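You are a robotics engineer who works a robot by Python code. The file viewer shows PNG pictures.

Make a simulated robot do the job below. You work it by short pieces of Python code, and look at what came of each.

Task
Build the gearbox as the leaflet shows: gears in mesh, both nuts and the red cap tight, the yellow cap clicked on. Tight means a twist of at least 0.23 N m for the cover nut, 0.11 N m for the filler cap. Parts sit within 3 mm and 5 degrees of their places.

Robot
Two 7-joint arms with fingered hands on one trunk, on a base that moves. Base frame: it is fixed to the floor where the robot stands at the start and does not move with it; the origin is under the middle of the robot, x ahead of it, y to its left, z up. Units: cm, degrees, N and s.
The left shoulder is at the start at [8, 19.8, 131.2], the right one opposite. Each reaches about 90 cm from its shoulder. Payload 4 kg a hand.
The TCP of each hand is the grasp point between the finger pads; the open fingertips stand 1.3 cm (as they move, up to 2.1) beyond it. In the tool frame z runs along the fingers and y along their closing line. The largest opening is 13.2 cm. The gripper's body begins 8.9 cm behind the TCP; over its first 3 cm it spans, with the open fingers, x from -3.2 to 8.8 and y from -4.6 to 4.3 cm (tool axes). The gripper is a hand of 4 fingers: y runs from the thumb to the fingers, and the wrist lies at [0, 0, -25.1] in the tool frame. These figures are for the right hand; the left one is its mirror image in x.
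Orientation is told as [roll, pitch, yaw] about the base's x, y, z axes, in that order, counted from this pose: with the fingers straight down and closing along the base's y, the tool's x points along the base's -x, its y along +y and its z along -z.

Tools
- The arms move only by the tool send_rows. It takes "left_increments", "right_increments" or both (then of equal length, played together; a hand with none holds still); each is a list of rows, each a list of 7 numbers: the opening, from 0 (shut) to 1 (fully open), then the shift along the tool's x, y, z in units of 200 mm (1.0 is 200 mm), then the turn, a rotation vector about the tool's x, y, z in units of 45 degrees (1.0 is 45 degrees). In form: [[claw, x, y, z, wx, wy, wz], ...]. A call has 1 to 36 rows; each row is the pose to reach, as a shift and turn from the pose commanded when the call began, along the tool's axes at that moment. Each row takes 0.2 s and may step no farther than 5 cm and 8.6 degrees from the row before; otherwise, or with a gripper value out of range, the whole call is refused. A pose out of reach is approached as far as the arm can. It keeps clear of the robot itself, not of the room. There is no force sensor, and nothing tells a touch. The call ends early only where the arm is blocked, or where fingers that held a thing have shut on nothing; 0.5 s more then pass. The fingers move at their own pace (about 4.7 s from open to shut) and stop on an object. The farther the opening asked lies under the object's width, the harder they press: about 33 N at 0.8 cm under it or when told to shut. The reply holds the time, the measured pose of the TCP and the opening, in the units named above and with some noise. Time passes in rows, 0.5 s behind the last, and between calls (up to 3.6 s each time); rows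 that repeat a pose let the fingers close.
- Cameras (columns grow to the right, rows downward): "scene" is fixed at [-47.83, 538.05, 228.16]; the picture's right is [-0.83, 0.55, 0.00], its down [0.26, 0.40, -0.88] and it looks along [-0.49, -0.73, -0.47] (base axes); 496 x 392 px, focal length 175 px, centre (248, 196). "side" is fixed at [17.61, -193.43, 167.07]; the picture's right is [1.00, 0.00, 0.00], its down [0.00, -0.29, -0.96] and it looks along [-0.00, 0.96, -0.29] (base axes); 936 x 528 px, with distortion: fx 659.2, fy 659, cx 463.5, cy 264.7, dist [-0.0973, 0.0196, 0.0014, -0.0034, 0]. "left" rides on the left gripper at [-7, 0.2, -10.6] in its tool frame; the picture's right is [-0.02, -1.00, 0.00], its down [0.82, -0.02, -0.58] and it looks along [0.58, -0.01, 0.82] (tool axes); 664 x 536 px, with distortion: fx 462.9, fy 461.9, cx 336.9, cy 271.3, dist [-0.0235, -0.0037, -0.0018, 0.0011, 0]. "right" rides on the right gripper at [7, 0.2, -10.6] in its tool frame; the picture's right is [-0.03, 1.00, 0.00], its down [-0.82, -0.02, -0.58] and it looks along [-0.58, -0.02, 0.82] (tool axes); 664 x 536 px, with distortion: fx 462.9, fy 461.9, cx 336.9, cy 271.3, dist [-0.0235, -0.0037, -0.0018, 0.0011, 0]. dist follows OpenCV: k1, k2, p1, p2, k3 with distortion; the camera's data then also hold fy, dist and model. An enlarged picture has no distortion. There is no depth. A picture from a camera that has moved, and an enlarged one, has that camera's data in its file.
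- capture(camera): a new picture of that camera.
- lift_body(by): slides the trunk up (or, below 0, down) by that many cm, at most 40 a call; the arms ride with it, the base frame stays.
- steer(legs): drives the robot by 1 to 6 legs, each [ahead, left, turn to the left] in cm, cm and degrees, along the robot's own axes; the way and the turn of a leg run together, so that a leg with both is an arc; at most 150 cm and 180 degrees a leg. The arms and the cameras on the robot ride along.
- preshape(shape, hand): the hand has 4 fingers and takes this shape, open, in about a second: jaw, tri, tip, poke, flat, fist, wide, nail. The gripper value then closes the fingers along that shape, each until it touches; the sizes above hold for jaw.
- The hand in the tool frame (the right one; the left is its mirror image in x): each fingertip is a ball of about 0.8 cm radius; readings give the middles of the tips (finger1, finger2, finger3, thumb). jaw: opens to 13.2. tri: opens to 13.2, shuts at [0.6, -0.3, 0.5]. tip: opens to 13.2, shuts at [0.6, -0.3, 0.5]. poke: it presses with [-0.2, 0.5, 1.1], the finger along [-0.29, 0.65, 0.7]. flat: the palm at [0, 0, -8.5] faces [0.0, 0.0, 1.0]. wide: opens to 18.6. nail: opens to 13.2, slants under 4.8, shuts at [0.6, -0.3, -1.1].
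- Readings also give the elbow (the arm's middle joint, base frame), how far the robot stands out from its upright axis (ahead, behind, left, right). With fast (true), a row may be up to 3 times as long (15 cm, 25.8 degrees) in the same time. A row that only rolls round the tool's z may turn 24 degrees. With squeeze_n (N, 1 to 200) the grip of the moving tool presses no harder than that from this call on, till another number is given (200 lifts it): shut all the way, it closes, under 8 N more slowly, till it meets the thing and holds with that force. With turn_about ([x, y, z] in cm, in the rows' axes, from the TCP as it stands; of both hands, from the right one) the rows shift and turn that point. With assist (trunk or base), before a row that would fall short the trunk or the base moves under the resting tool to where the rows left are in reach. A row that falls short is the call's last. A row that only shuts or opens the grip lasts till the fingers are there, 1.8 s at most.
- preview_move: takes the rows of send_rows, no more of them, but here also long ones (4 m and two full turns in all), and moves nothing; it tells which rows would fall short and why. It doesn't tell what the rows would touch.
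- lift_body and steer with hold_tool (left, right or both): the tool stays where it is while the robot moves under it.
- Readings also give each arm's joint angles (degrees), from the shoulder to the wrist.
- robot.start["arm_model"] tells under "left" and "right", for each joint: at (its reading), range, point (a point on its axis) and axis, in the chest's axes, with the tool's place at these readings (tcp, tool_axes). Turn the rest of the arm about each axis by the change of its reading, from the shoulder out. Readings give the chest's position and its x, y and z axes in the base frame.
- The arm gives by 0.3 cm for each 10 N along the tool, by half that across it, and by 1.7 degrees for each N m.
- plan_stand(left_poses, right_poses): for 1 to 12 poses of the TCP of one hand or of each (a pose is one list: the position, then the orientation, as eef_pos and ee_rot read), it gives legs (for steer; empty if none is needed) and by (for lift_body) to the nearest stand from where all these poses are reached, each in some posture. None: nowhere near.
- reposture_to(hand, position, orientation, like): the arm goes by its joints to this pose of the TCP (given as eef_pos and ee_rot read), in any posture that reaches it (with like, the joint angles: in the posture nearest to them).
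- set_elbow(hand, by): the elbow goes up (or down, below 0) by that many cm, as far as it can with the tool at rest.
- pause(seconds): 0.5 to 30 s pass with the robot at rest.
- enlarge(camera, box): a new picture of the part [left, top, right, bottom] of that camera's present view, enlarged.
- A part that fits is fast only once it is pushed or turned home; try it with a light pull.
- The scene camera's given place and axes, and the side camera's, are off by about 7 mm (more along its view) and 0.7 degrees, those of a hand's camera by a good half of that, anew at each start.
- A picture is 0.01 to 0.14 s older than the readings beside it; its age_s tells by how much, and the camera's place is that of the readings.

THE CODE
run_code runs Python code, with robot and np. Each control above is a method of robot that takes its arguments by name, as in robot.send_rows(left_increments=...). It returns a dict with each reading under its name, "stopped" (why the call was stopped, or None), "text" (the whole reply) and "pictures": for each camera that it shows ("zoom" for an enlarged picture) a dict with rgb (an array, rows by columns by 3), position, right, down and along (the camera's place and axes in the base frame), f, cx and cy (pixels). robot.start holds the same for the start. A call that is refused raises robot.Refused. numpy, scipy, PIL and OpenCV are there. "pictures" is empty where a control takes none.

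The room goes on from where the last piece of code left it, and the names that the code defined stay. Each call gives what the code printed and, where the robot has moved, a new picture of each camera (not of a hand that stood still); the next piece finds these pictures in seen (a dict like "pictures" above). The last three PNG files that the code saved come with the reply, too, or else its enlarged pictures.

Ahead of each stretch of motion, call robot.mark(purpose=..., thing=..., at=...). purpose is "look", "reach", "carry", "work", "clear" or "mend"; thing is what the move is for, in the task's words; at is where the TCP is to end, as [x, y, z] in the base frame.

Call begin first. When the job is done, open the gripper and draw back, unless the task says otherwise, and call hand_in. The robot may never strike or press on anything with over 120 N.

Request:
begin()

```text
The code runs in /workdir/runs/start0.
time_s: 0.0
left_eef_pos: [53.53, 34.34, 109.31]
left_ee_rot: [0.1, -0.1, 0.0]
left_width: 13.17
left_shape: jaw
left_fingertips: [[-1.72, 7.43, 0.48], [1.8, 7.37, 0.48], [1.85, -7.43, 0.49], [-1.76, -7.37, 0.49]]
left_joint angles: [17.7, 14.1, 95.6, 7.4, 70.3, -159.7, 142.5]
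left_elbow: [26.03, 25.48, 124.06]
right_eef_pos: [45.03, -8.68, 98.68]
right_ee_rot: [0.0, 0.0, 0.0]
right_width: 13.22
right_shape: jaw
right_fingertips: [[1.85, 7.45, 0.48], [-1.81, 7.45, 0.46], [-1.74, -7.41, 0.5], [1.77, -7.37, 0.46]]
right_joint angles: [-16.6, -24.8, 91.9, 51.1, 105.8, 163.9, 32.3]
right_elbow: [17.34, -17.09, 112.68]
trunk travel left (down, up): [-72.1, 11.9]
robot x, y, heading: [0.16, 0.14, 0.1]
stands out: [63.0, 27.5, 42.7, 28.4]
chest position: [0.36, 0.12, 131.09]
chest axes: [[1.0, 0.0, -0.0022], [0.0, 1.0, -0.0007], [0.0022, 0.0007, 1.0]]
at 0 s; pictures: scene, right, left, side
```

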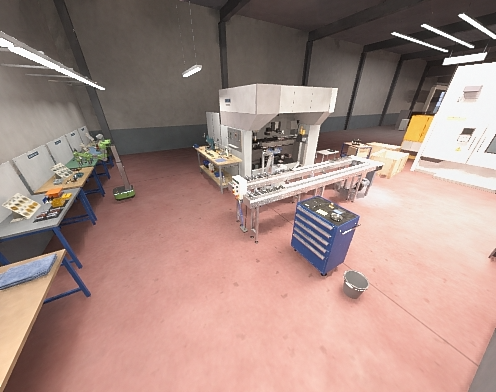

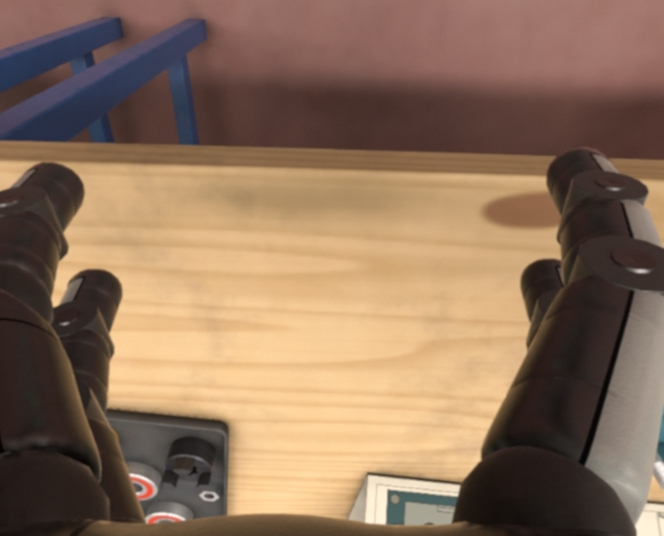

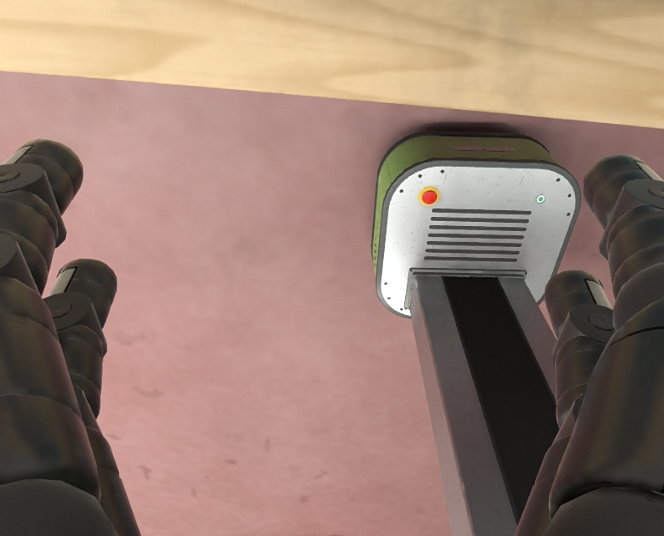

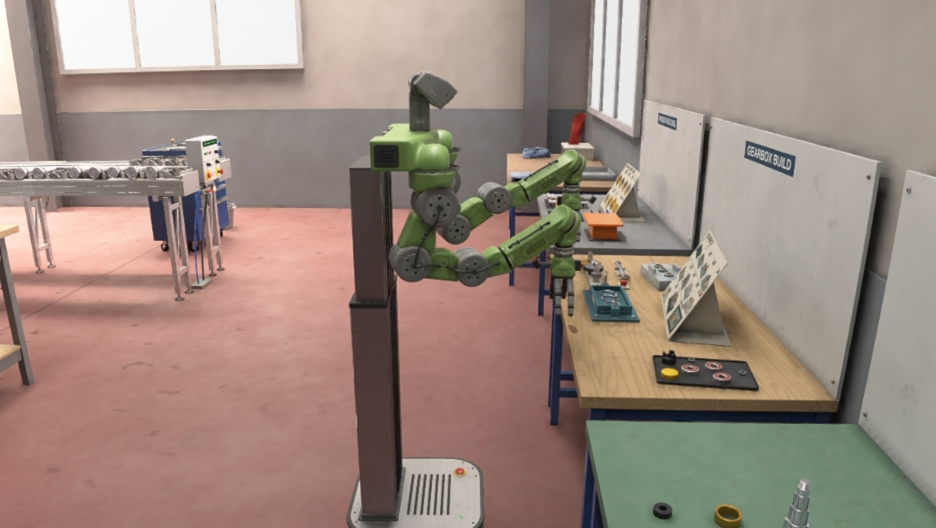

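```python
import cv2, json
from PIL import Image
print(robot.start.keys())
print(robot.start['text'])
print(json.dumps(robot.start['arm_model'],default=lambda o: np.array(o).tolist()))
for k,v in robot.start['pictures'].items():
    print(k,{a:b for a,b in v.items() if a!='rgb'})
r=robot.enlarge(camera='side',box=[560,220,780,410])
r=robot.enlarge(camera='side',box=[570,240,690,330])
r=robot.enlarge(camera='side',box=[640,330,770,400])
```

```text
dict_keys(['stopped', 'text', 'time_s', 'left_eef_pos', 'left_ee_rot', 'left_width', 'left_shape', 'left_fingertips', 'left_joint angles', 'left_elbow', 'right_eef_pos', 'right_ee_rot', 'right_width', 'right_shape', 'right_fingertips', 'right_joint angles', 'right_elbow', 'trunk travel left (down, up)', 'robot x, y, heading', 'stands out', 'chest position', 'chest axes', 'pictures', 'arm_model'])
time_s: 0.0
left_eef_pos: [53.53, 34.34, 109.31]
left_ee_rot: [0.1, -0.1, 0.0]
left_width: 13.17
left_shape: jaw
left_fingertips: [[-1.72, 7.43, 0.48], [1.8, 7.37, 0.48], [1.85, -7.43, 0.49], [-1.76, -7.37, 0.49]]
left_joint angles: [17.7, 14.1, 95.6, 7.4, 70.3, -159.7, 142.5]
left_elbow: [26.03, 25.48, 124.06]
right_eef_pos: [45.03, -8.68, 98.68]
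right_ee_rot: [0.0, 0.0, 0.0]
right_width: 13.22
right_shape: jaw
right_fingertips: [[1.85, 7.45, 0.48], [-1.81, 7.45, 0.46], [-1.74, -7.41, 0.5], [1.77, -7.37, 0.46]]
right_joint angles: [-16.6, -24.8, 91.9, 51.1, 105.8, 163.9, 32.3]
right_elbow: [17.34, -17.09, 112.68]
trunk travel left (down, up): [-72.1, 11.9]
robot x, y, heading: [0.16, 0.14, 0.1]
stands out: [63.0, 27.5, 42.7, 28.4]
chest position: [0.36, 0.12, 131.09]
chest axes: [[1.0, 0.0, -0.0022], [0.0, 1.0, -0.0007], [0.0022, 0.0007, 1.0]]
{"left": {"at": [17.74, 14.05, 95.62, 7.44, 70.28, -159.71, 142.53], "range": [[-107.0, 107.0], [-66.0, 124.0], [-26.0, 95.0], [2.0, 147.0], [-164.0, 164.0], [-164.0, 164.0], [-172.0, 172.0]], "point": [[7.68, 19.66, 10.05], [7.71, 19.67, 0.04], [11.63, 20.92, -16.24], [25.51, 25.36, -7.16], [35.35, 28.51, -5.89], [52.92, 34.14, 3.6], [52.95, 34.15, -3.4]], "axis": [[-0.0022, -0.0007, 1.0], [0.3048, -0.9524, 0.0001], [0.3048, -0.9524, 0.0001], [0.3048, -0.9524, 0.0001], [-0.8468, -0.271, -0.4577], [-0.6898, -0.5275, 0.4958], [-0.0047, -0.0021, 1.0]], "slides": [false, false, false, false, false, false, false], "tcp": [53.04, 34.19, -21.53], "tool_axes": [[-1.0, 0.0005, -0.0047], [0.0005, 1.0, 0.0021], [0.0047, 0.0021, -1.0]]}, "right": {"at": [-16.58, -24.85, 91.88, 51.11, 105.75, 163.92, 32.34], "range": [[-107.0, 107.0], [-66.0, 124.0], [-26.0, 95.0], [2.0, 147.0], [-164.0, 164.0], [-164.0, 164.0], [-172.0, 172.0]], "point": [[7.68, -19.85, 10.02], [7.71, -19.84, 0.02], [0.98, -21.84, -15.24], [17.15, -17.03, -18.44], [27.03, -14.09, -16.98], [44.54, -8.87, -7.16], [44.57, -8.87, -14.16]], "axis": [[0.0022, 0.0007, -1.0], [0.2853, -0.9584, 0.0], [0.2853, -0.9584, 0.0], [0.2853, -0.9584, 0.0], [0.8441, 0.2513, 0.4737], [0.7335, 0.4636, -0.4971], [0.0037, 0.0008, -1.0]], "slides":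 [false, false, false, false, false, false, false], "tcp": [44.63, -8.85, -32.29], "tool_axes": [[-1.0, 0.0001, -0.0037], [0.0001, 1.0, 0.0008], [0.0037, 0.0008, -1.0]]}}
scene {'position': array([-47.83, 538.05, 228.16]), 'right': array([-0.8344,  0.5511,  0.    ]), 'down': array([ 0.2613,  0.3956, -0.8805]), 'along': array([-0.4853, -0.7347, -0.4741]), 'f': 175.3, 'cx': 248.0, 'cy': 196.0, 'age_s': 0.126}
right {'position': array([ 38.13,  -8.46, 109.46]), 'right': array([ 0.0273,  0.9997, -0.0015]), 'down': array([ 0.8169, -0.0215,  0.5764]), 'along': array([ 0.5762, -0.017 , -0.8172]), 'f': 462.9, 'cx': 336.9, 'cy': 271.3, 'fy': 461.9, 'dist': array([-0.0235, -0.0037, -0.0018,  0.0011,  0.    ]), 'model': 'radial', 'age_s': 0.114}
left {'position': array([ 60.5 ,  34.69, 119.89]), 'right': array([ 2.470e-02, -9.997e-01,  4.000e-04]), 'down': array([-0.8167, -0.0199,  0.5767]), 'along': array([-0.5764, -0.0146, -0.817 ]), 'f': 462.9, 'cx': 336.9, 'cy': 271.3, 'fy': 461.9, 'dist': array([-0.0235, -0.0037, -0.0018,  0.0011,  0.    ]), 'model': 'radial', 'age_s': 0.119}
side {'position': array([  17.61, -193.43,  167.07]), 'right': array([1.    , 0.0029, 0.    ]), 'down': array([ 8.000e-04, -2.867e-01, -9.580e-01]), 'along': array([-0.0028,  0.958 , -0.2867]), 'f': 659.2, 'cx': 463.5, 'cy': 264.7, 'fy': 659.0, 'dist': array([-0.0973,  0.0196,  0.0014, -0.0034,  0.    ]), 'model': 'radial', 'age_s': 0.118}
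at 0 s; pictures: 002_zoom.png, 003_zoom.png, 004_zoom.png
```

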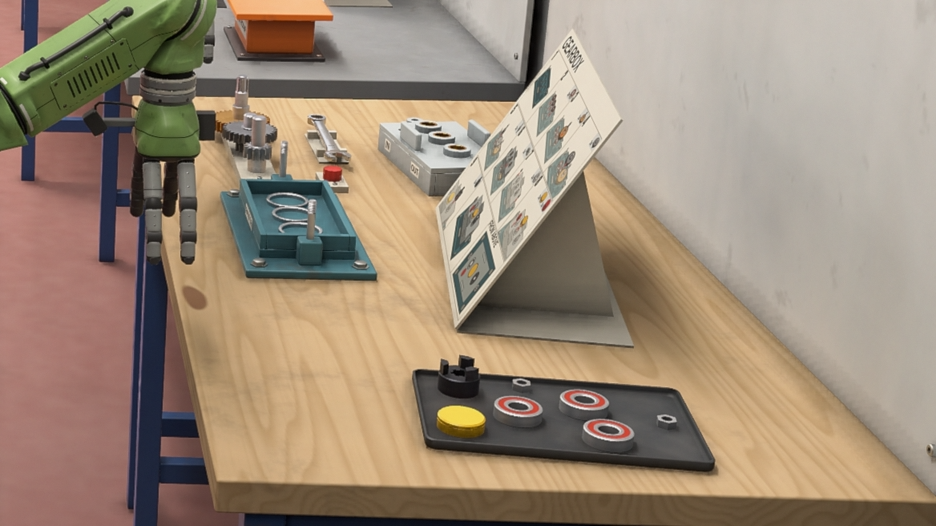

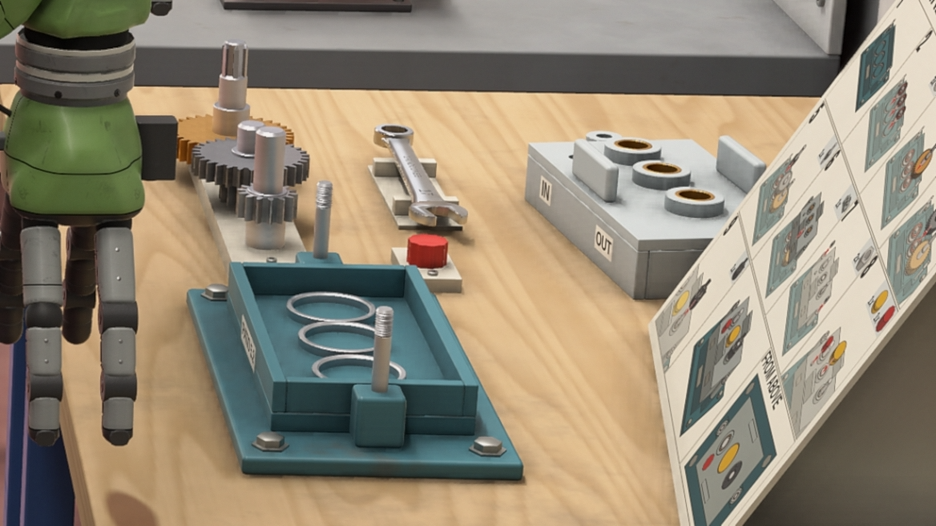

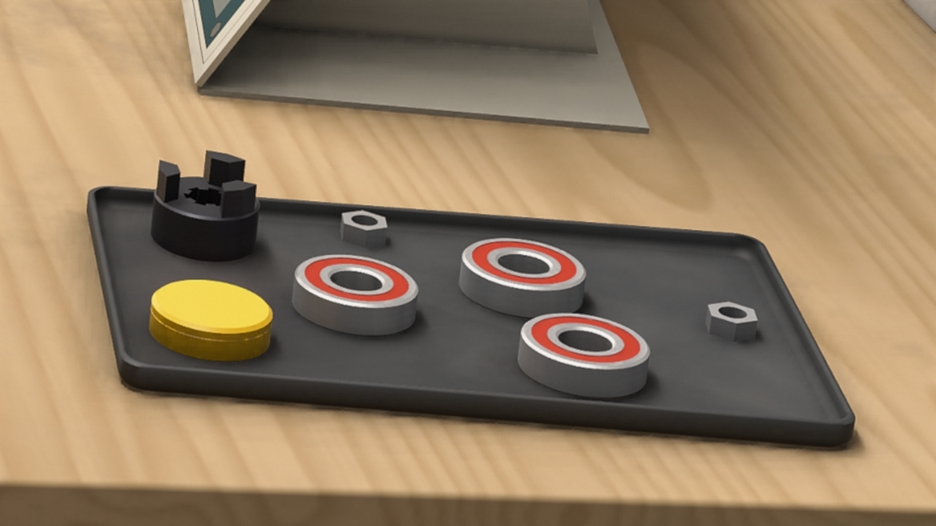

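```python
import pickle, os
from scipy.spatial.transform import Rotation as Rot
np.set_printoptions(precision=3,suppress=True,linewidth=160)
def Kof(p):
    return np.array([[p['f'],0,p['cx']],[0,p.get('fy',p['f']),p['cy']],[0,0,1.]])
def Rof(p):
    M=np.array([p['right'],p['down'],p['along']],float)
    u,s,vt=np.linalg.svd(M); return u@vt
def ray(p,uv):
    uv=np.array(uv,float).reshape(-1,1,2)
    d=p.get('dist',None)
    n=cv2.undistortPoints(uv,Kof(p),None if d is None else np.array(d,float)).reshape(-1,2)
    v=np.c_[n,np.ones(len(n))]@Rof(p)
    return v/np.linalg.norm(v,axis=1,keepdims=True)
def onz(p,uv,z):
    v=ray(p,uv); o=np.array(p['position'],float)
    r=o+v*((z-o[2])/v[:,2])[:,None]
    return r[0] if len(r)==1 else r
def proj(p,X):
    X=np.array(X,float).reshape(-1,3)
    c=(X-np.array(p['position']))@Rof(p).T
    d=p.get('dist',None)
    uv,_=cv2.projectPoints(c,np.zeros(3),np.zeros(3),Kof(p),None if d is None else np.array(d,float))
    uv=uv.reshape(-1,2)
    return uv[0] if len(uv)==1 else uv
def tri(obs):
    A=np.zeros((3,3));b=np.zeros(3)
    for p,uv in obs:
        v=ray(p,uv)[0];o=np.array(p['position'],float)
        M=np.eye(3)-np.outer(v,v);A+=M;b+=M@o
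    X=np.linalg.solve(A,b)
    res=[np.linalg.norm(np.cross(ray(p,uv)[0],X-np.array(p['position']))) for p,uv in obs]
    return X,np.array(res)
def zoom(cam,box):
    return robot.enlarge(camera=cam,box=[int(x) for x in box])['pictures']['zoom']
def save(img,name):
    Image.fromarray(np.asarray(img).astype(np.uint8)).save(name)
Z={}
Z['leaf']=zoom('side',[620,222,780,312])
Z['leaf2']=zoom('side',[620,262,780,352])
for k in Z: print({a:b for a,b in Z[k].items() if a!='rgb'},Z[k]['rgb'].shape)
```

```text
{'position': array([  17.61, -193.43,  167.07]), 'right': array([1.   , 0.003, 0.   ]), 'down': array([ 0.001, -0.287, -0.958]), 'along': array([-0.003,  0.958, -0.287]), 'f': 3672.5, 'cx': -878.9, 'cy': 251.0, 'age_s': 0.118} (526, 936, 3)
{'position': array([  17.61, -193.43,  167.07]), 'right': array([1.   , 0.003, 0.   ]), 'down': array([ 0.001, -0.287, -0.958]), 'along': array([-0.003,  0.958, -0.287]), 'f': 3666.7, 'cx': -877.5, 'cy': 22.0, 'age_s': 0.118} (526, 936, 3)
at 0 s; pictures: 005_zoom.png, 006_zoom.png
```

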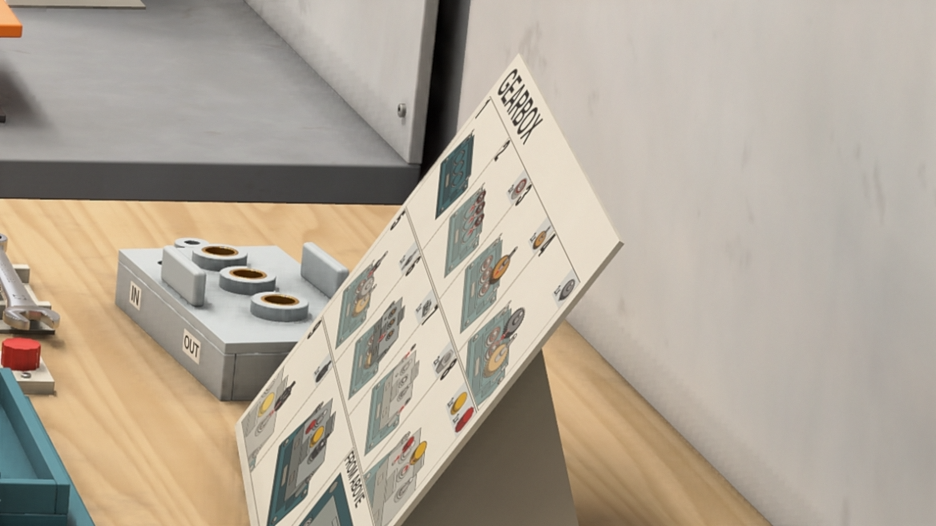

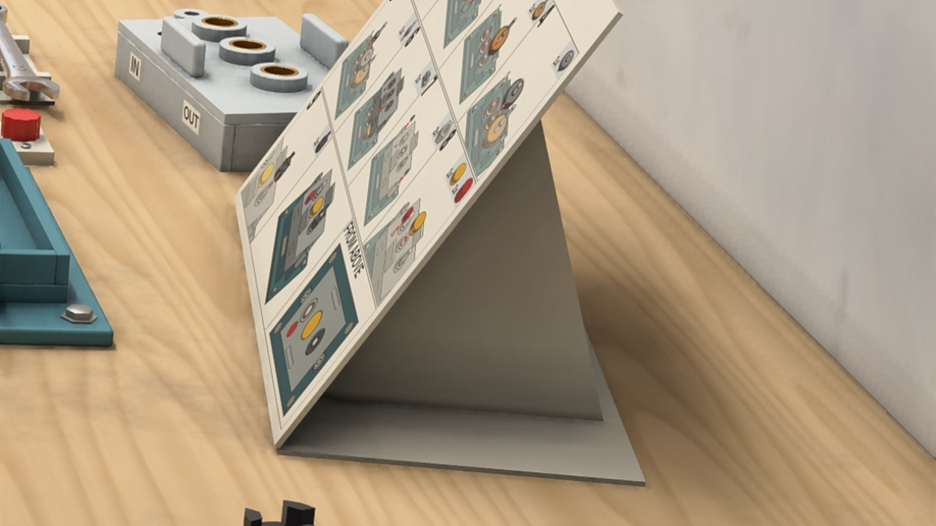

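```python
S=robot.start['pictures']
Z['tray']=zoom('side',[640,330,770,400])
Z['hous']=zoom('side',[570,240,690,330])
Z['all']=zoom('side',[560,220,780,410])
Z['r0']=zoom('right',[100,380,400,536])
print(tri([(S['right'],(209,495)),(Z['tray'],(364,220))]))
print(tri([(S['right'],(368,474)),(Z['leaf2'],(276,447))]))
# rectify leaflet
Zl=zoom('side',[590,225,810,349])
a=Z['leaf'];b=Z['leaf2']
def toZ(p,uv,q):
    return proj(q,np.array(p['position'])+ray(p,uv)[0]*200)
c=[toZ(a,(519,55),Zl),toZ(a,(621,241),Zl),toZ(b,(276,447),Zl),toZ(b,(235,198),Zl)]
H=cv2.getPerspectiveTransform(np.float32(c),np.float32([[0,0],[1200,0],[1200,1000],[0,1000]]))
save(cv2.warpPerspective(Zl['rgb'],H,(1200,1000),flags=cv2.INTER_CUBIC),'leaf.png')
save(Z['r0']['rgb'],'r0.png')
```

```text
(array([ 82.323, -22.058,  86.357]), array([1.139, 1.139]))
(array([80.113, -6.43 , 85.64 ]), array([1.162, 1.162]))
at 0 s; pictures: leaf.png, r0.png
```

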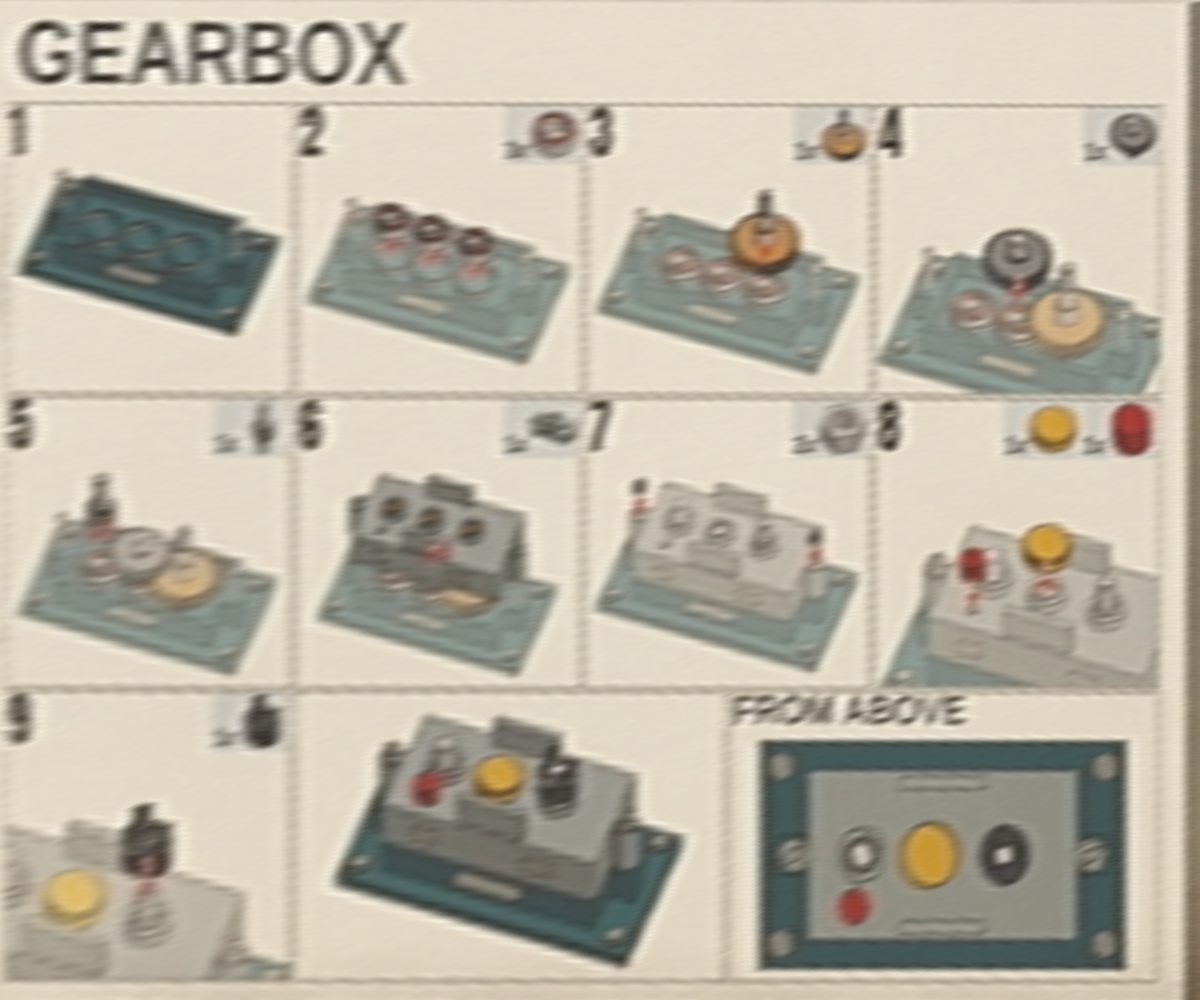

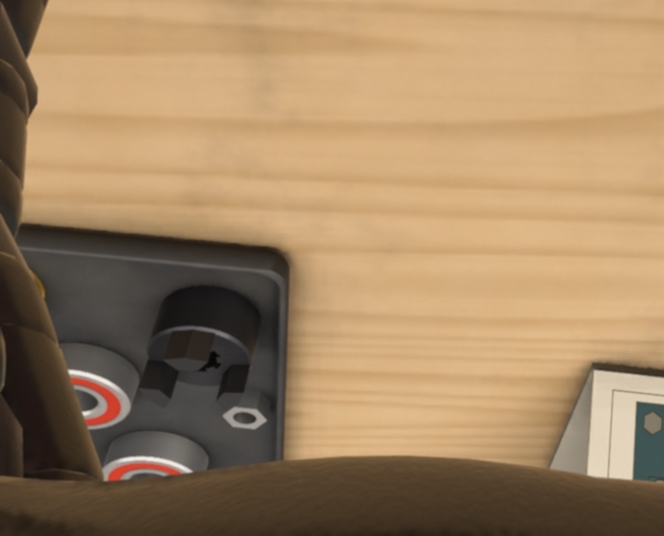

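```python
def crop(p,box,s=4,name='c.png',grid=None):
    x0,y0,x1,y1=box
    im=cv2.resize(p['rgb'][y0:y1,x0:x1],None,fx=s,fy=s,interpolation=cv2.INTER_CUBIC)
    if name: save(im,name)
    return im
L=S['left']['rgb'].astype(float);R_=S['right']['rgb'].astype(float)
ptsL=[];ptsR=[]
for u in range(10,660,30):
    col=L[50:150,u-3:u+4,1].mean(1);g=np.diff(col);i=np.argmin(g);ptsL.append((u,50+i+.5))
for u in range(100,540,30):
    v0=int(160+u*0.037)
    col=R_[v0-7:v0+8,u-3:u+4,1].mean(1);g=np.diff(col);i=np.argmax(g);ptsR.append((u,v0-7+i+.5))
for z in [80,82,83,84,85,86]:
    A=onz(S['left'],ptsL,z);B=onz(S['right'],ptsR,z)
    pa=np.polyfit(A[:,1],A[:,0],1);pb=np.polyfit(B[:,1],B[:,0],1)
    print(z,pa,pb,np.polyval(pa,10),np.polyval(pb,10))
    print('   nut',onz(S['right'],(209,495),z+1.2),onz(Z['tray'],(364,220),z+1.2),'leaf',onz(S['right'],(368,474),z+.4),onz(Z['leaf2'],(276,447),z+.4))
    print('   edge side',onz(Z['all'],[(214,482),(165,270)],z).ravel())
zz=zoom('side',[330,330,690,528])
zz=zoom('scene',[30,120,150,215])
```

```text
80 [ 0.062 47.991] [ 0.058 50.963] 48.60601669608948 51.547216464455374
   nut [ 89.359 -24.69   81.2  ] [87.913 -8.708 81.2  ] leaf [86.643 -6.347 80.4  ] [85.571  8.278 80.4  ]
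   edge side [ 49.407 -30.242  80.     52.769  29.095  80.   ]
82 [ 0.062 48.511] [ 0.058 50.125] 49.126166418042104 50.709599467937224
   nut [ 85.734 -23.542  83.2  ] [ 86.276 -13.011  83.2  ] leaf [83.304 -6.493 82.4  ] [84.003  3.624 82.4  ]
   edge side [ 48.677 -33.99   82.     51.961  23.983  82.   ]
83 [ 0.062 48.771] [ 0.058 49.706] 49.38624127901842 50.2907909696782
   nut [ 83.921 -22.968  84.2  ] [ 85.457 -15.162  84.2  ] leaf [81.634 -6.565 83.4  ] [83.219  1.296 83.4  ]
   edge side [ 48.312 -35.864  83.     51.557  21.428  83.   ]
84 [ 0.062 49.031] [ 0.058 49.287] 49.64631613999472 49.871982471419116
   nut [ 82.108 -22.393  85.2  ] [ 84.638 -17.313  85.2  ] leaf [79.965 -6.638 84.4  ] [82.434 -1.031 84.4  ]
   edge side [ 47.947 -37.738  84.     51.153  18.872  84.   ]
85 [ 0.062 49.291] [ 0.058 48.869] 49.90639100097103 49.45317397316005
   nut [ 80.295 -21.819  86.2  ] [ 83.82  -19.464  86.2  ] leaf [78.296 -6.711 85.4  ] [81.65  -3.358 85.4  ]
   edge side [ 47.581 -39.613  85.     50.75   16.316  85.   ]
86 [ 0.062 49.551] [ 0.058 48.45 ] 50.16646586194733 49.034365474901
   nut [ 78.483 -21.245  87.2  ] [ 83.001 -21.615  87.2  ] leaf [76.626 -6.784 86.4  ] [80.866 -5.685 86.4  ]
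   edge side [ 47.216 -41.487  86.     50.346  13.761  86.   ]
at 0 s; pictures: 012_zoom.png, 013_zoom.png
```

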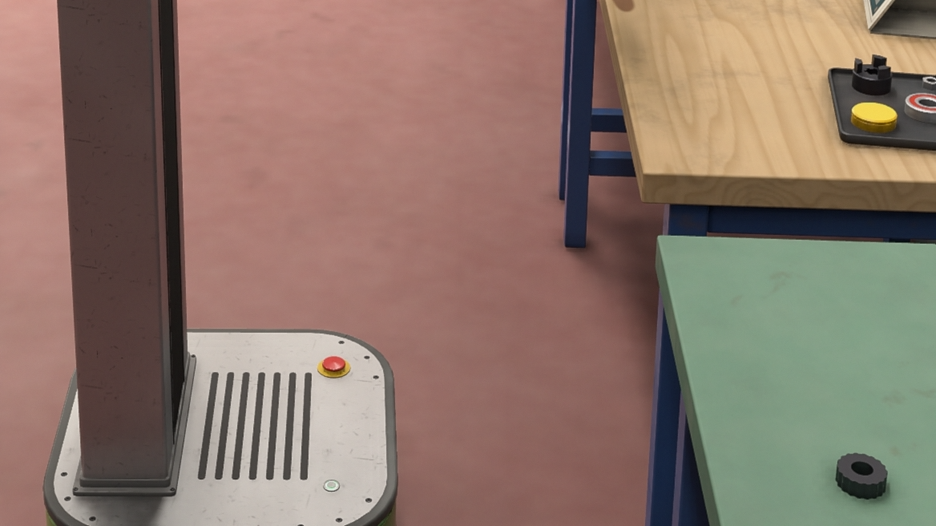

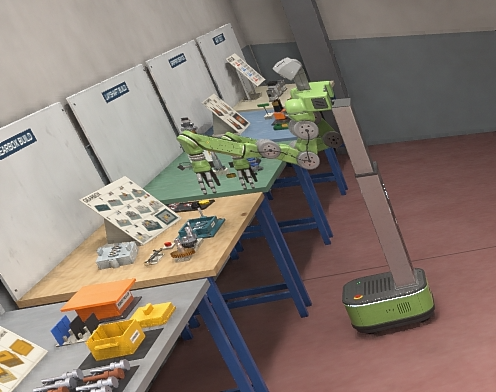

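```python
ZT=84.3
def sd(p,uv,h=0):
    X=onz(p,uv,ZT+1.9+h); return X+np.array([-0.9,0,-1.9])
h=Z['hous'];t=Z['tray']
for n,p,uv,hh in [('plate near front',h,(243,463),.8),('plate near back',h,(522,468),.8),('plate far front',h,(187,291),.8),
  ('seat out',h,(358,372),1.8),('seat mid',h,(344,338),1.8),('seat in',h,(331,306),1.8),
  ('in shaft foot',h,(266,243),2),('red cap foot',h,(427,262),1),('wrench near',h,(438,212),2),('wrench far',h,(393,132),2),
  ('cover near front',h,(634,298),0),('cover far front',h,(527,203),0),
  ('b1',t,(356,277),1.7),('b2',t,(523,261),1.7),('b3',t,(585,338),1.7),('nut1',t,(364,220),1.1),('nut2',t,(732,312),1.1),('yellow',t,(211,304),1.6),('coup',t,(206,197),2.3),
  ('leaf bot near',Z['leaf2'],(276,447),.4),('leaf bot far',Z['leaf2'],(235,198),.4),('foot near back',Z['leaf2'],(645,484),0)]:
    X=sd(p,uv,hh); d=(X-p['position'])@p['along']
    print(n,X,'cm/px %.4f'%(d/p['f']))
Z['shafts']=zoom('side',[578,243,638,283])
Z['cover']=zoom('side',[630,252,690,296])
Z['sc']=zoom('scene',[45,160,95,195])
```

```text
plate near front [58.951 10.425 85.1  ] cm/px 0.0577
plate near back [74.799  9.69  85.1  ] cm/px 0.0575
plate far front [60.959 41.003 85.1  ] cm/px 0.0654
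seat out [68.174 22.93  86.1  ] cm/px 0.0607
seat mid [68.62  29.072 86.1  ] cm/px 0.0623
seat in [69.072 35.148 86.1  ] cm/px 0.0638
in shaft foot [67.265 47.412 86.3  ] cm/px 0.0669
red cap foot [77.85  46.432 85.3  ] cm/px 0.0667
wrench near [80.346 54.265 86.3  ] cm/px 0.0686
wrench far [81.577 73.599 86.3  ] cm/px 0.0735
cover near front [90.453 42.01  84.3  ] cm/px 0.0657
cover far front [88.749 62.663 84.3  ] cm/px 0.0709
b1 [ 79.408 -28.507  86.   ] cm/px 0.0404
b2 [ 86.674 -27.007  86.   ] cm/px 0.0407
b3 [ 86.551 -33.923  86.   ] cm/px 0.0392
nut1 [ 82.019 -21.831  85.4  ] cm/px 0.0418
nut2 [ 93.817 -30.399  85.4  ] cm/px 0.0400
yellow [ 72.907 -30.766  85.9  ] cm/px 0.0399
coup [ 75.219 -22.187  86.6  ] cm/px 0.0417
leaf bot near [79.809 -6.151 84.7  ] cm/px 0.0553
leaf bot far [89.43  35.172 84.7  ] cm/px 0.0661
foot near back [ 98.595 -10.203  84.3  ] cm/px 0.0543
at 0 s; pictures: 014_zoom.png, 015_zoom.png, 016_zoom.png
```

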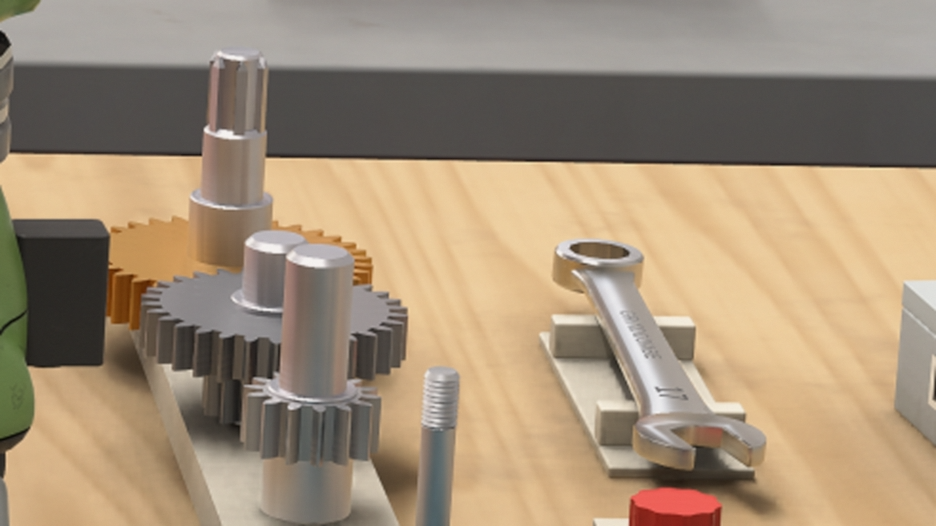

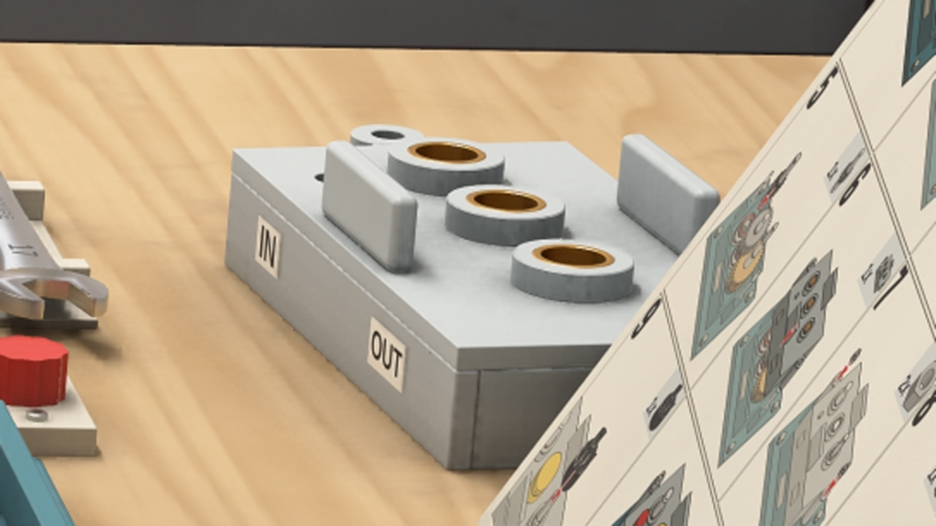

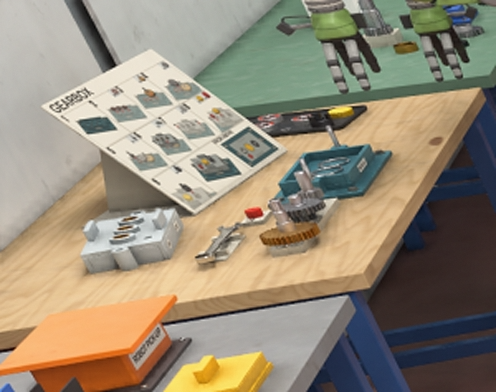

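```python
from scipy.optimize import least_squares
AM=robot.start['arm_model']
def fk(hand,q,full=False):
    m=AM[hand];T=np.eye(4);pts=[]
    for i in range(7):
        p=np.array(m['point'][i]);a=np.array(m['axis'][i]);a=a/np.linalg.norm(a)
        pts.append(T[:3,:3]@p+T[:3,3])
        Rr=Rot.from_rotvec(a*np.radians(q[i]-m['at'][i])).as_matrix()
        Ti=np.eye(4);Ti[:3,:3]=Rr;Ti[:3,3]=p-Rr@p;T=T@Ti
    P=T[:3,:3]@np.array(m['tcp'])+T[:3,3];Rt=T[:3,:3]@np.array(m['tool_axes']).T
    return (P,Rt,np.array(pts)) if full else (P,Rt)
R0=np.diag([-1.,1,-1])
def rpy2R(r): return Rot.from_euler('xyz',r,degrees=True).as_matrix()@R0
def R2rpy(R): return Rot.from_matrix(R@R0.T).as_euler('xyz',degrees=True)
def ik(hand,P,Rt,q0,freeyaw=False):
    rg=np.array(AM[hand]['range'])
    def f(q):
        p,r=fk(hand,q)
        e=(r[:,2]-Rt[:,2]) if freeyaw else Rot.from_matrix(r@Rt.T).as_rotvec()
        return np.r_[p-P,30*e,1e-3*(q-q0)]
    s=least_squares(f,np.clip(q0,rg[:,0]+.1,rg[:,1]-.1),bounds=(rg[:,0],rg[:,1]))
    return s.x,np.linalg.norm(s.fun[:6])
for dz in [-46,-38,-30,-22]:
    q=np.array(AM['right']['at'])
    for rr in [15,20,25,30,40,50,55,58,60,62,64]:
        q1,e=ik('right',np.array([7.7+rr,-19.85,dz]),R0,np.array(AM['right']['at']),True)
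        print(dz,rr,q1.round(0),round(e,2),fk('right',q1,True)[2][2:5,[0,2]].round(0).ravel())
for i in range(4):
    r=robot.capture(camera='right');p=r['pictures']['right'];print(p['position'],p['along'],r.get('right_eef_pos'),r.get('right_ee_rot'))
print(r.keys())
```

```text
-46 15 [  0. -66.  53. 116. 134. 129.  32.] 0.0 [ -8.  -7.  -8. -24.   2. -25.]
-46 20 [  0. -62.  64. 101. 133. 131.  32.] 0.0 [ -7.  -8.  -3. -25.   8. -26.]
-46 25 [  0. -53.  68.  90. 131. 133.  32.] 0.0 [ -6. -10.   2. -25.  13. -26.]
-46 30 [  0. -43.  71.  77. 131. 133.  32.] 0.0 [ -4. -12.   7. -25.  18. -26.]
-46 40 [  0. -19.  67.  55. 133. 130.  32.] 0.0 [  2. -16.  17. -24.  28. -26.]
-46 50 [  0.  10.  50.  38. 138. 122.  32.] 0.0 [ 11. -17.  27. -22.  37. -24.]
-46 55 [  0.  27.  36.  30. 142. 115.  32.] 0.0 [ 15. -15.  32. -19.  42. -22.]
-46 58 [  0.  40.  24.  25. 145. 108.  32.] 0.0 [ 19. -13.  35. -17.  45. -21.]
-46 60 [  0.  52.  11.  22. 148. 102.  32.] 0.0 [ 21. -10.  38. -15.  47. -19.]
-46 62 [  0.  71. -12.  19. 152.  92.  84.] 0.56 [ 24.  -5.  40. -11.  49. -16.]
-46 64 [  0.  71. -12.  19. 153.  91. 163.] 2.05 [ 24.  -5.  40. -11.  49. -16.]
-38 15 [  0. -66.  59. 124. 107. 163.  32.] 0.0 [ -8.  -7.  -6. -24.   4. -23.]
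-38 20 [  0. -64.  73. 107. 111. 159.  32.] 0.0 [ -7.  -7.  -1. -23.   9. -22.]
-38 25 [  0. -56.  80.  93. 111. 159.  32.] 0.0 [ -6.  -9.   4. -23.  14. -22.]
-38 30 [  0. -46.  82.  79. 112. 157.  32.] 0.0 [ -4. -12.   9. -23.  19. -22.]
-38 40 [  0. -19.  77.  56. 118. 150.  32.] 0.0 [  2. -16.  18. -22.  29. -21.]
-38 50 [  0.  10.  59.  40. 126. 139.  32.] 0.0 [ 11. -17.  28. -19.  38. -19.]
-38 55 [  0.  26.  45.  32. 132. 131.  32.] 0.0 [ 15. -15.  32. -17.  43. -18.]
-38 58 [  0.  37.  35.  28. 136. 125.  32.] 0.0 [ 18. -13.  35. -15.  45. -17.]
-38 60 [  0.  46.  26.  25. 139. 120.  32.] 0.0 [ 20. -12.  37. -13.  47. -16.]
-38 62 [  0.  58.  13.  22. 143. 114.  32.] 0.0 [ 22.  -9.  39. -11.  49. -14.]
-38 64 [  0.  78. -12.  19. 148. 102.  75.] 0.45 [ 24.  -3.  41.  -7.  50. -11.]
-30 15 [  0. -66.  54. 138. 106. 164. 100.] 5.68 [ -8.  -7.  -8. -24.   3. -21.]
-30 20 [  0. -66.  78. 111. 106. 164. -10.] 4.9 [ -8.  -7.  -1. -22.  10. -20.]
-30 25 [  0. -66.  95.  92. 106. 164.  10.] 2.7 [ -8.  -7.   4. -20.  14. -18.]
-30 30 [  0. -53.  95.  80. 106. 164.  45.] 2.95 [ -6. -10.   8. -20.  18. -18.]
-30 40 [  0. -20.  95.  43. 106. 164.  13.] 0.44 [  2. -16.  19. -17.  30. -15.]
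-30 50 [  0.  13.  68.  35. 111. 158.  32.] 0.0 [ 12. -16.  29. -15.  39. -14.]
-30 55 [  0.  30.  52.  31. 119. 149.  32.] 0.0 [ 16. -15.  33. -13.  44. -13.]
-30 58 [  0.  40.  41.  28. 125. 141.  32.] 0.0 [ 19. -13.  36. -12.  46. -12.]
-30 60 [  0.  48.  33.  26. 129. 136.  32.] 0.0 [ 20. -11.  37. -10.  48. -11.]
-30 62 [  0.  58.  22.  23. 134. 129.  32.] 0.0 [22. -9. 39. -8. 49. -9.]
-30 64 [  0.  73.   4.  20. 139. 120.  33.] 0.0 [24. -5. 41. -5. 51. -7.]
-22 15 [  0. -66.  52. 147. 106. 164. 133.] 11.26 [ -8.  -7.  -8. -24.   1. -20.]
-22 20 [  0. -66.  84. 113. 106. 164. -15.] 10.56 [ -8.  -7.   1. -22.  11. -18.]
-22 25 [  0. -66.  95. 100. 106. 164.  -0.] 8.49 [ -8.  -7.   4. -20.  14. -16.]
-22 30 [  0. -58.  95.  93. 106. 164. 133.] 8.56 [ -7.  -9.   6. -20.  16. -17.]
-22 40 [  0.  -9.  95.  37. 106. 164. -17.] 6.01 [  5. -17.  22. -14.  32. -12.]
-22 50 [  0.  21.  83.  14. 106. 164.  32.] 0.0 [ 14. -16.  29.  -8.  39.  -7.]
-22 55 [  0.  37.  59.  22. 106. 164.  32.] 0.0 [ 18. -13.  34.  -8.  44.  -7.]
-22 58 [  0.  47.  45.  24. 112. 157.  32.] 0.0 [ 20. -11.  37.  -7.  47.  -6.]
-22 60 [  0.  55.  35.  24. 118. 151.  32.] 0.0 [ 22. -10.  38.  -6.  49.  -5.]
-22 62 [  0.  65.  23.  22. 124. 142.  32.] 0.0 [23. -7. 40. -4. 50. -4.]
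-22 64 [  0.  79.   6.  20. 132. 132.  33.] 0.0 [24. -3. 41. -1. 52. -2.]
[ 38.13  -8.46 109.46] [ 0.576 -0.017 -0.817] None None
[ 38.13  -8.46 109.46] [ 0.576 -0.017 -0.817] None None
[ 38.13  -8.46 109.46] [ 0.576 -0.017 -0.817] None None
[ 38.13  -8.46 109.46] [ 0.576 -0.017 -0.817] None None
dict_keys(['stopped', 'text', 'taken', 'pictures'])
at 0 s; pictures: none, as the robot has not moved
```

```python
LOG=[robot.start]
robot.mark(purpose='reach',thing='bearings',at=[81,5.3,108.7])
r=robot.lift_body(by=10);LOG.append(r);print(r['text'])
r=robot.steer(legs=[[36,14,0]]);LOG.append(r);print(r['text'])
for k,v in r['pictures'].items():
    if k in('left','right'):print(k,{a:b for a,b in v.items() if a!='rgb'})
```

```text
time_s: 1.8
left_eef_pos: [53.63, 34.49, 119.24]
left_ee_rot: [0.1, 0.0, 0.0]
left_width: 13.17
left_shape: jaw
left_fingertips: [[-1.72, 7.43, 0.48], [1.8, 7.37, 0.48], [1.85, -7.43, 0.49], [-1.76, -7.37, 0.49]]
left_joint angles: [17.8, 15.0, 96.3, 5.6, 69.9, -159.3, 142.1]
left_elbow: [25.59, 25.48, 134.15]
right_eef_pos: [45.05, -8.68, 108.6]
right_ee_rot: [-0.1, 0.1, 0.0]
right_width: 13.22
right_shape: jaw
right_fingertips: [[1.85, 7.45, 0.48], [-1.81, 7.45, 0.46], [-1.74, -7.41, 0.5], [1.77, -7.37, 0.46]]
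right_joint angles: [-16.6, -25.4, 93.9, 49.3, 106.5, 163.1, 33.1]
right_elbow: [17.42, -16.83, 122.77]
trunk travel left (down, up): [-82.1, 1.9]
robot x, y, heading: [0.16, 0.14, 0.1]
stands out: [63.0, 27.5, 42.7, 28.4]
chest position: [0.31, 0.15, 140.68]
chest axes: [[1.0, 0.0, -0.0023], [0.0, 1.0, -0.0007], [0.0023, 0.0007, 1.0]]
time_s: 4.4
left_eef_pos: [91.35, 47.03, 119.3]
left_ee_rot: [-0.1, 0.2, -1.1]
left_width: 13.17
left_shape: jaw
left_fingertips: [[-1.72, 7.43, 0.48], [1.8, 7.37, 0.48], [1.85, -7.43, 0.49], [-1.76, -7.37, 0.49]]
left_joint angles: [17.8, 14.5, 97.3, 5.3, 70.1, -159.5, 142.3]
left_elbow: [63.07, 38.4, 134.34]
right_eef_pos: [82.19, 4.28, 108.62]
right_ee_rot: [0.0, 0.2, -1.1]
right_width: 13.22
right_shape: jaw
right_fingertips: [[1.85, 7.45, 0.48], [-1.81, 7.45, 0.46], [-1.74, -7.41, 0.5], [1.77, -7.37, 0.46]]
right_joint angles: [-16.6, -26.0, 94.5, 49.5, 106.4, 163.2, 33.0]
right_elbow: [53.7, -3.58, 122.7]
trunk travel left (down, up): [-81.7, 2.3]
robot x, y, heading: [36.71, 13.55, -0.9]
stands out: [63.2, 27.5, 42.8, 28.3]
chest position: [37.66, 13.88, 140.65]
chest axes: [[0.9998, -0.0201, -0.0056], [0.0201, 0.9998, -0.002], [0.0057, 0.0019, 1.0]]
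at 4 s; pictures: scene, right, left, side
```

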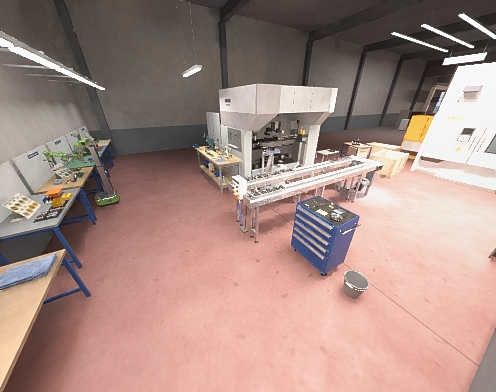

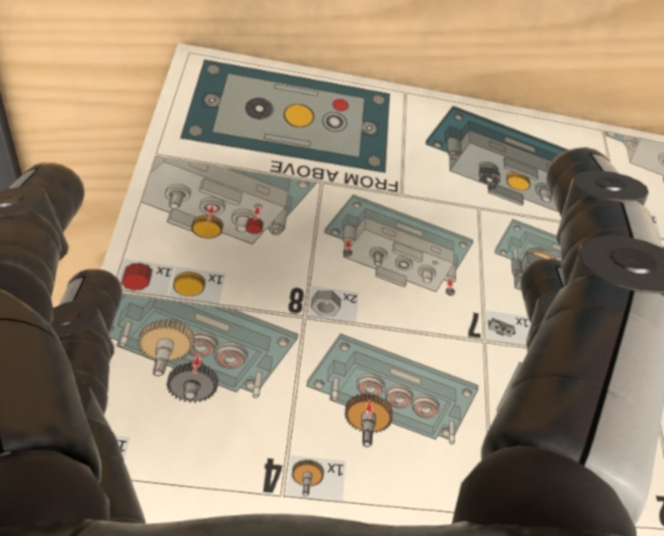

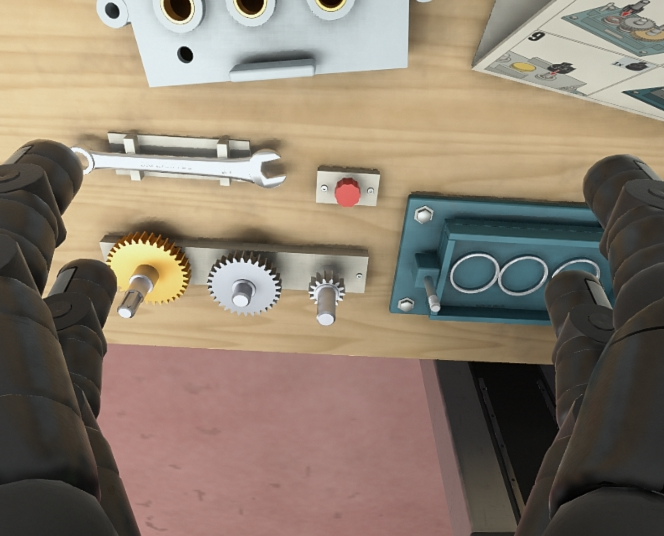

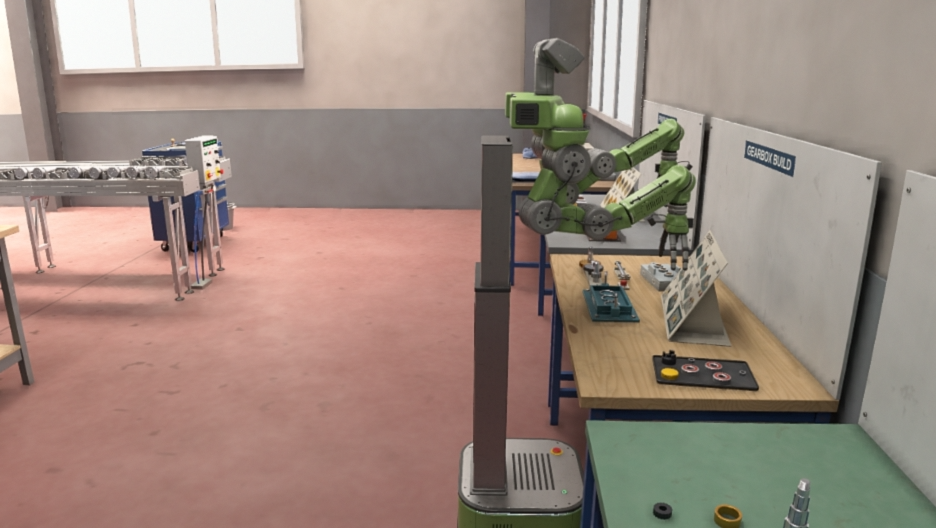

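```python
P={}
def info(p): return {a:b for a,b in p.items() if a not in('rgb','dist','model')}
P['L1']=seen['left'];P['R1']=seen['right'];P['S1']=seen['side']
print(info(P['L1']));print(info(P['R1']))
a=zoom('right',[110,40,420,290]);b=zoom('right',[280,170,540,380]);c=zoom('right',[100,280,500,520])
P['R1a']=a
save(np.vstack([np.hstack([a['rgb'][::-1,::-1],b['rgb'][::-1,::-1]])]),'a.png')
P['L1h']=zoom('left',[380,170,620,364]);P['L1s']=zoom('left',[90,150,390,392])
save(np.hstack([P['L1s']['rgb'],P['L1h']['rgb']]),'b.png')
P['L1l']=zoom('left',[465,0,664,160]);P['L1c']=zoom('left',[90,0,440,282])
save(np.hstack([P['L1c']['rgb'],P['L1l']['rgb']]),'c.png')
```

```text
{'position': array([ 98.27,  47.25, 129.76]), 'right': array([ 0.006, -1.   ,  0.   ]), 'down': array([-0.814, -0.005,  0.58 ]), 'along': array([-0.58 , -0.004, -0.814]), 'f': 462.9, 'cx': 336.9, 'cy': 271.3, 'fy': 461.9, 'age_s': 0.117}
{'position': array([ 75.11,   4.49, 119.44]), 'right': array([ 0.045,  0.999, -0.002]), 'down': array([ 0.817, -0.036,  0.575]), 'along': array([ 0.574, -0.027, -0.818]), 'f': 462.9, 'cx': 336.9, 'cy': 271.3, 'fy': 461.9, 'age_s': 0.112}
at 4 s; pictures: a.png, b.png, c.png
```

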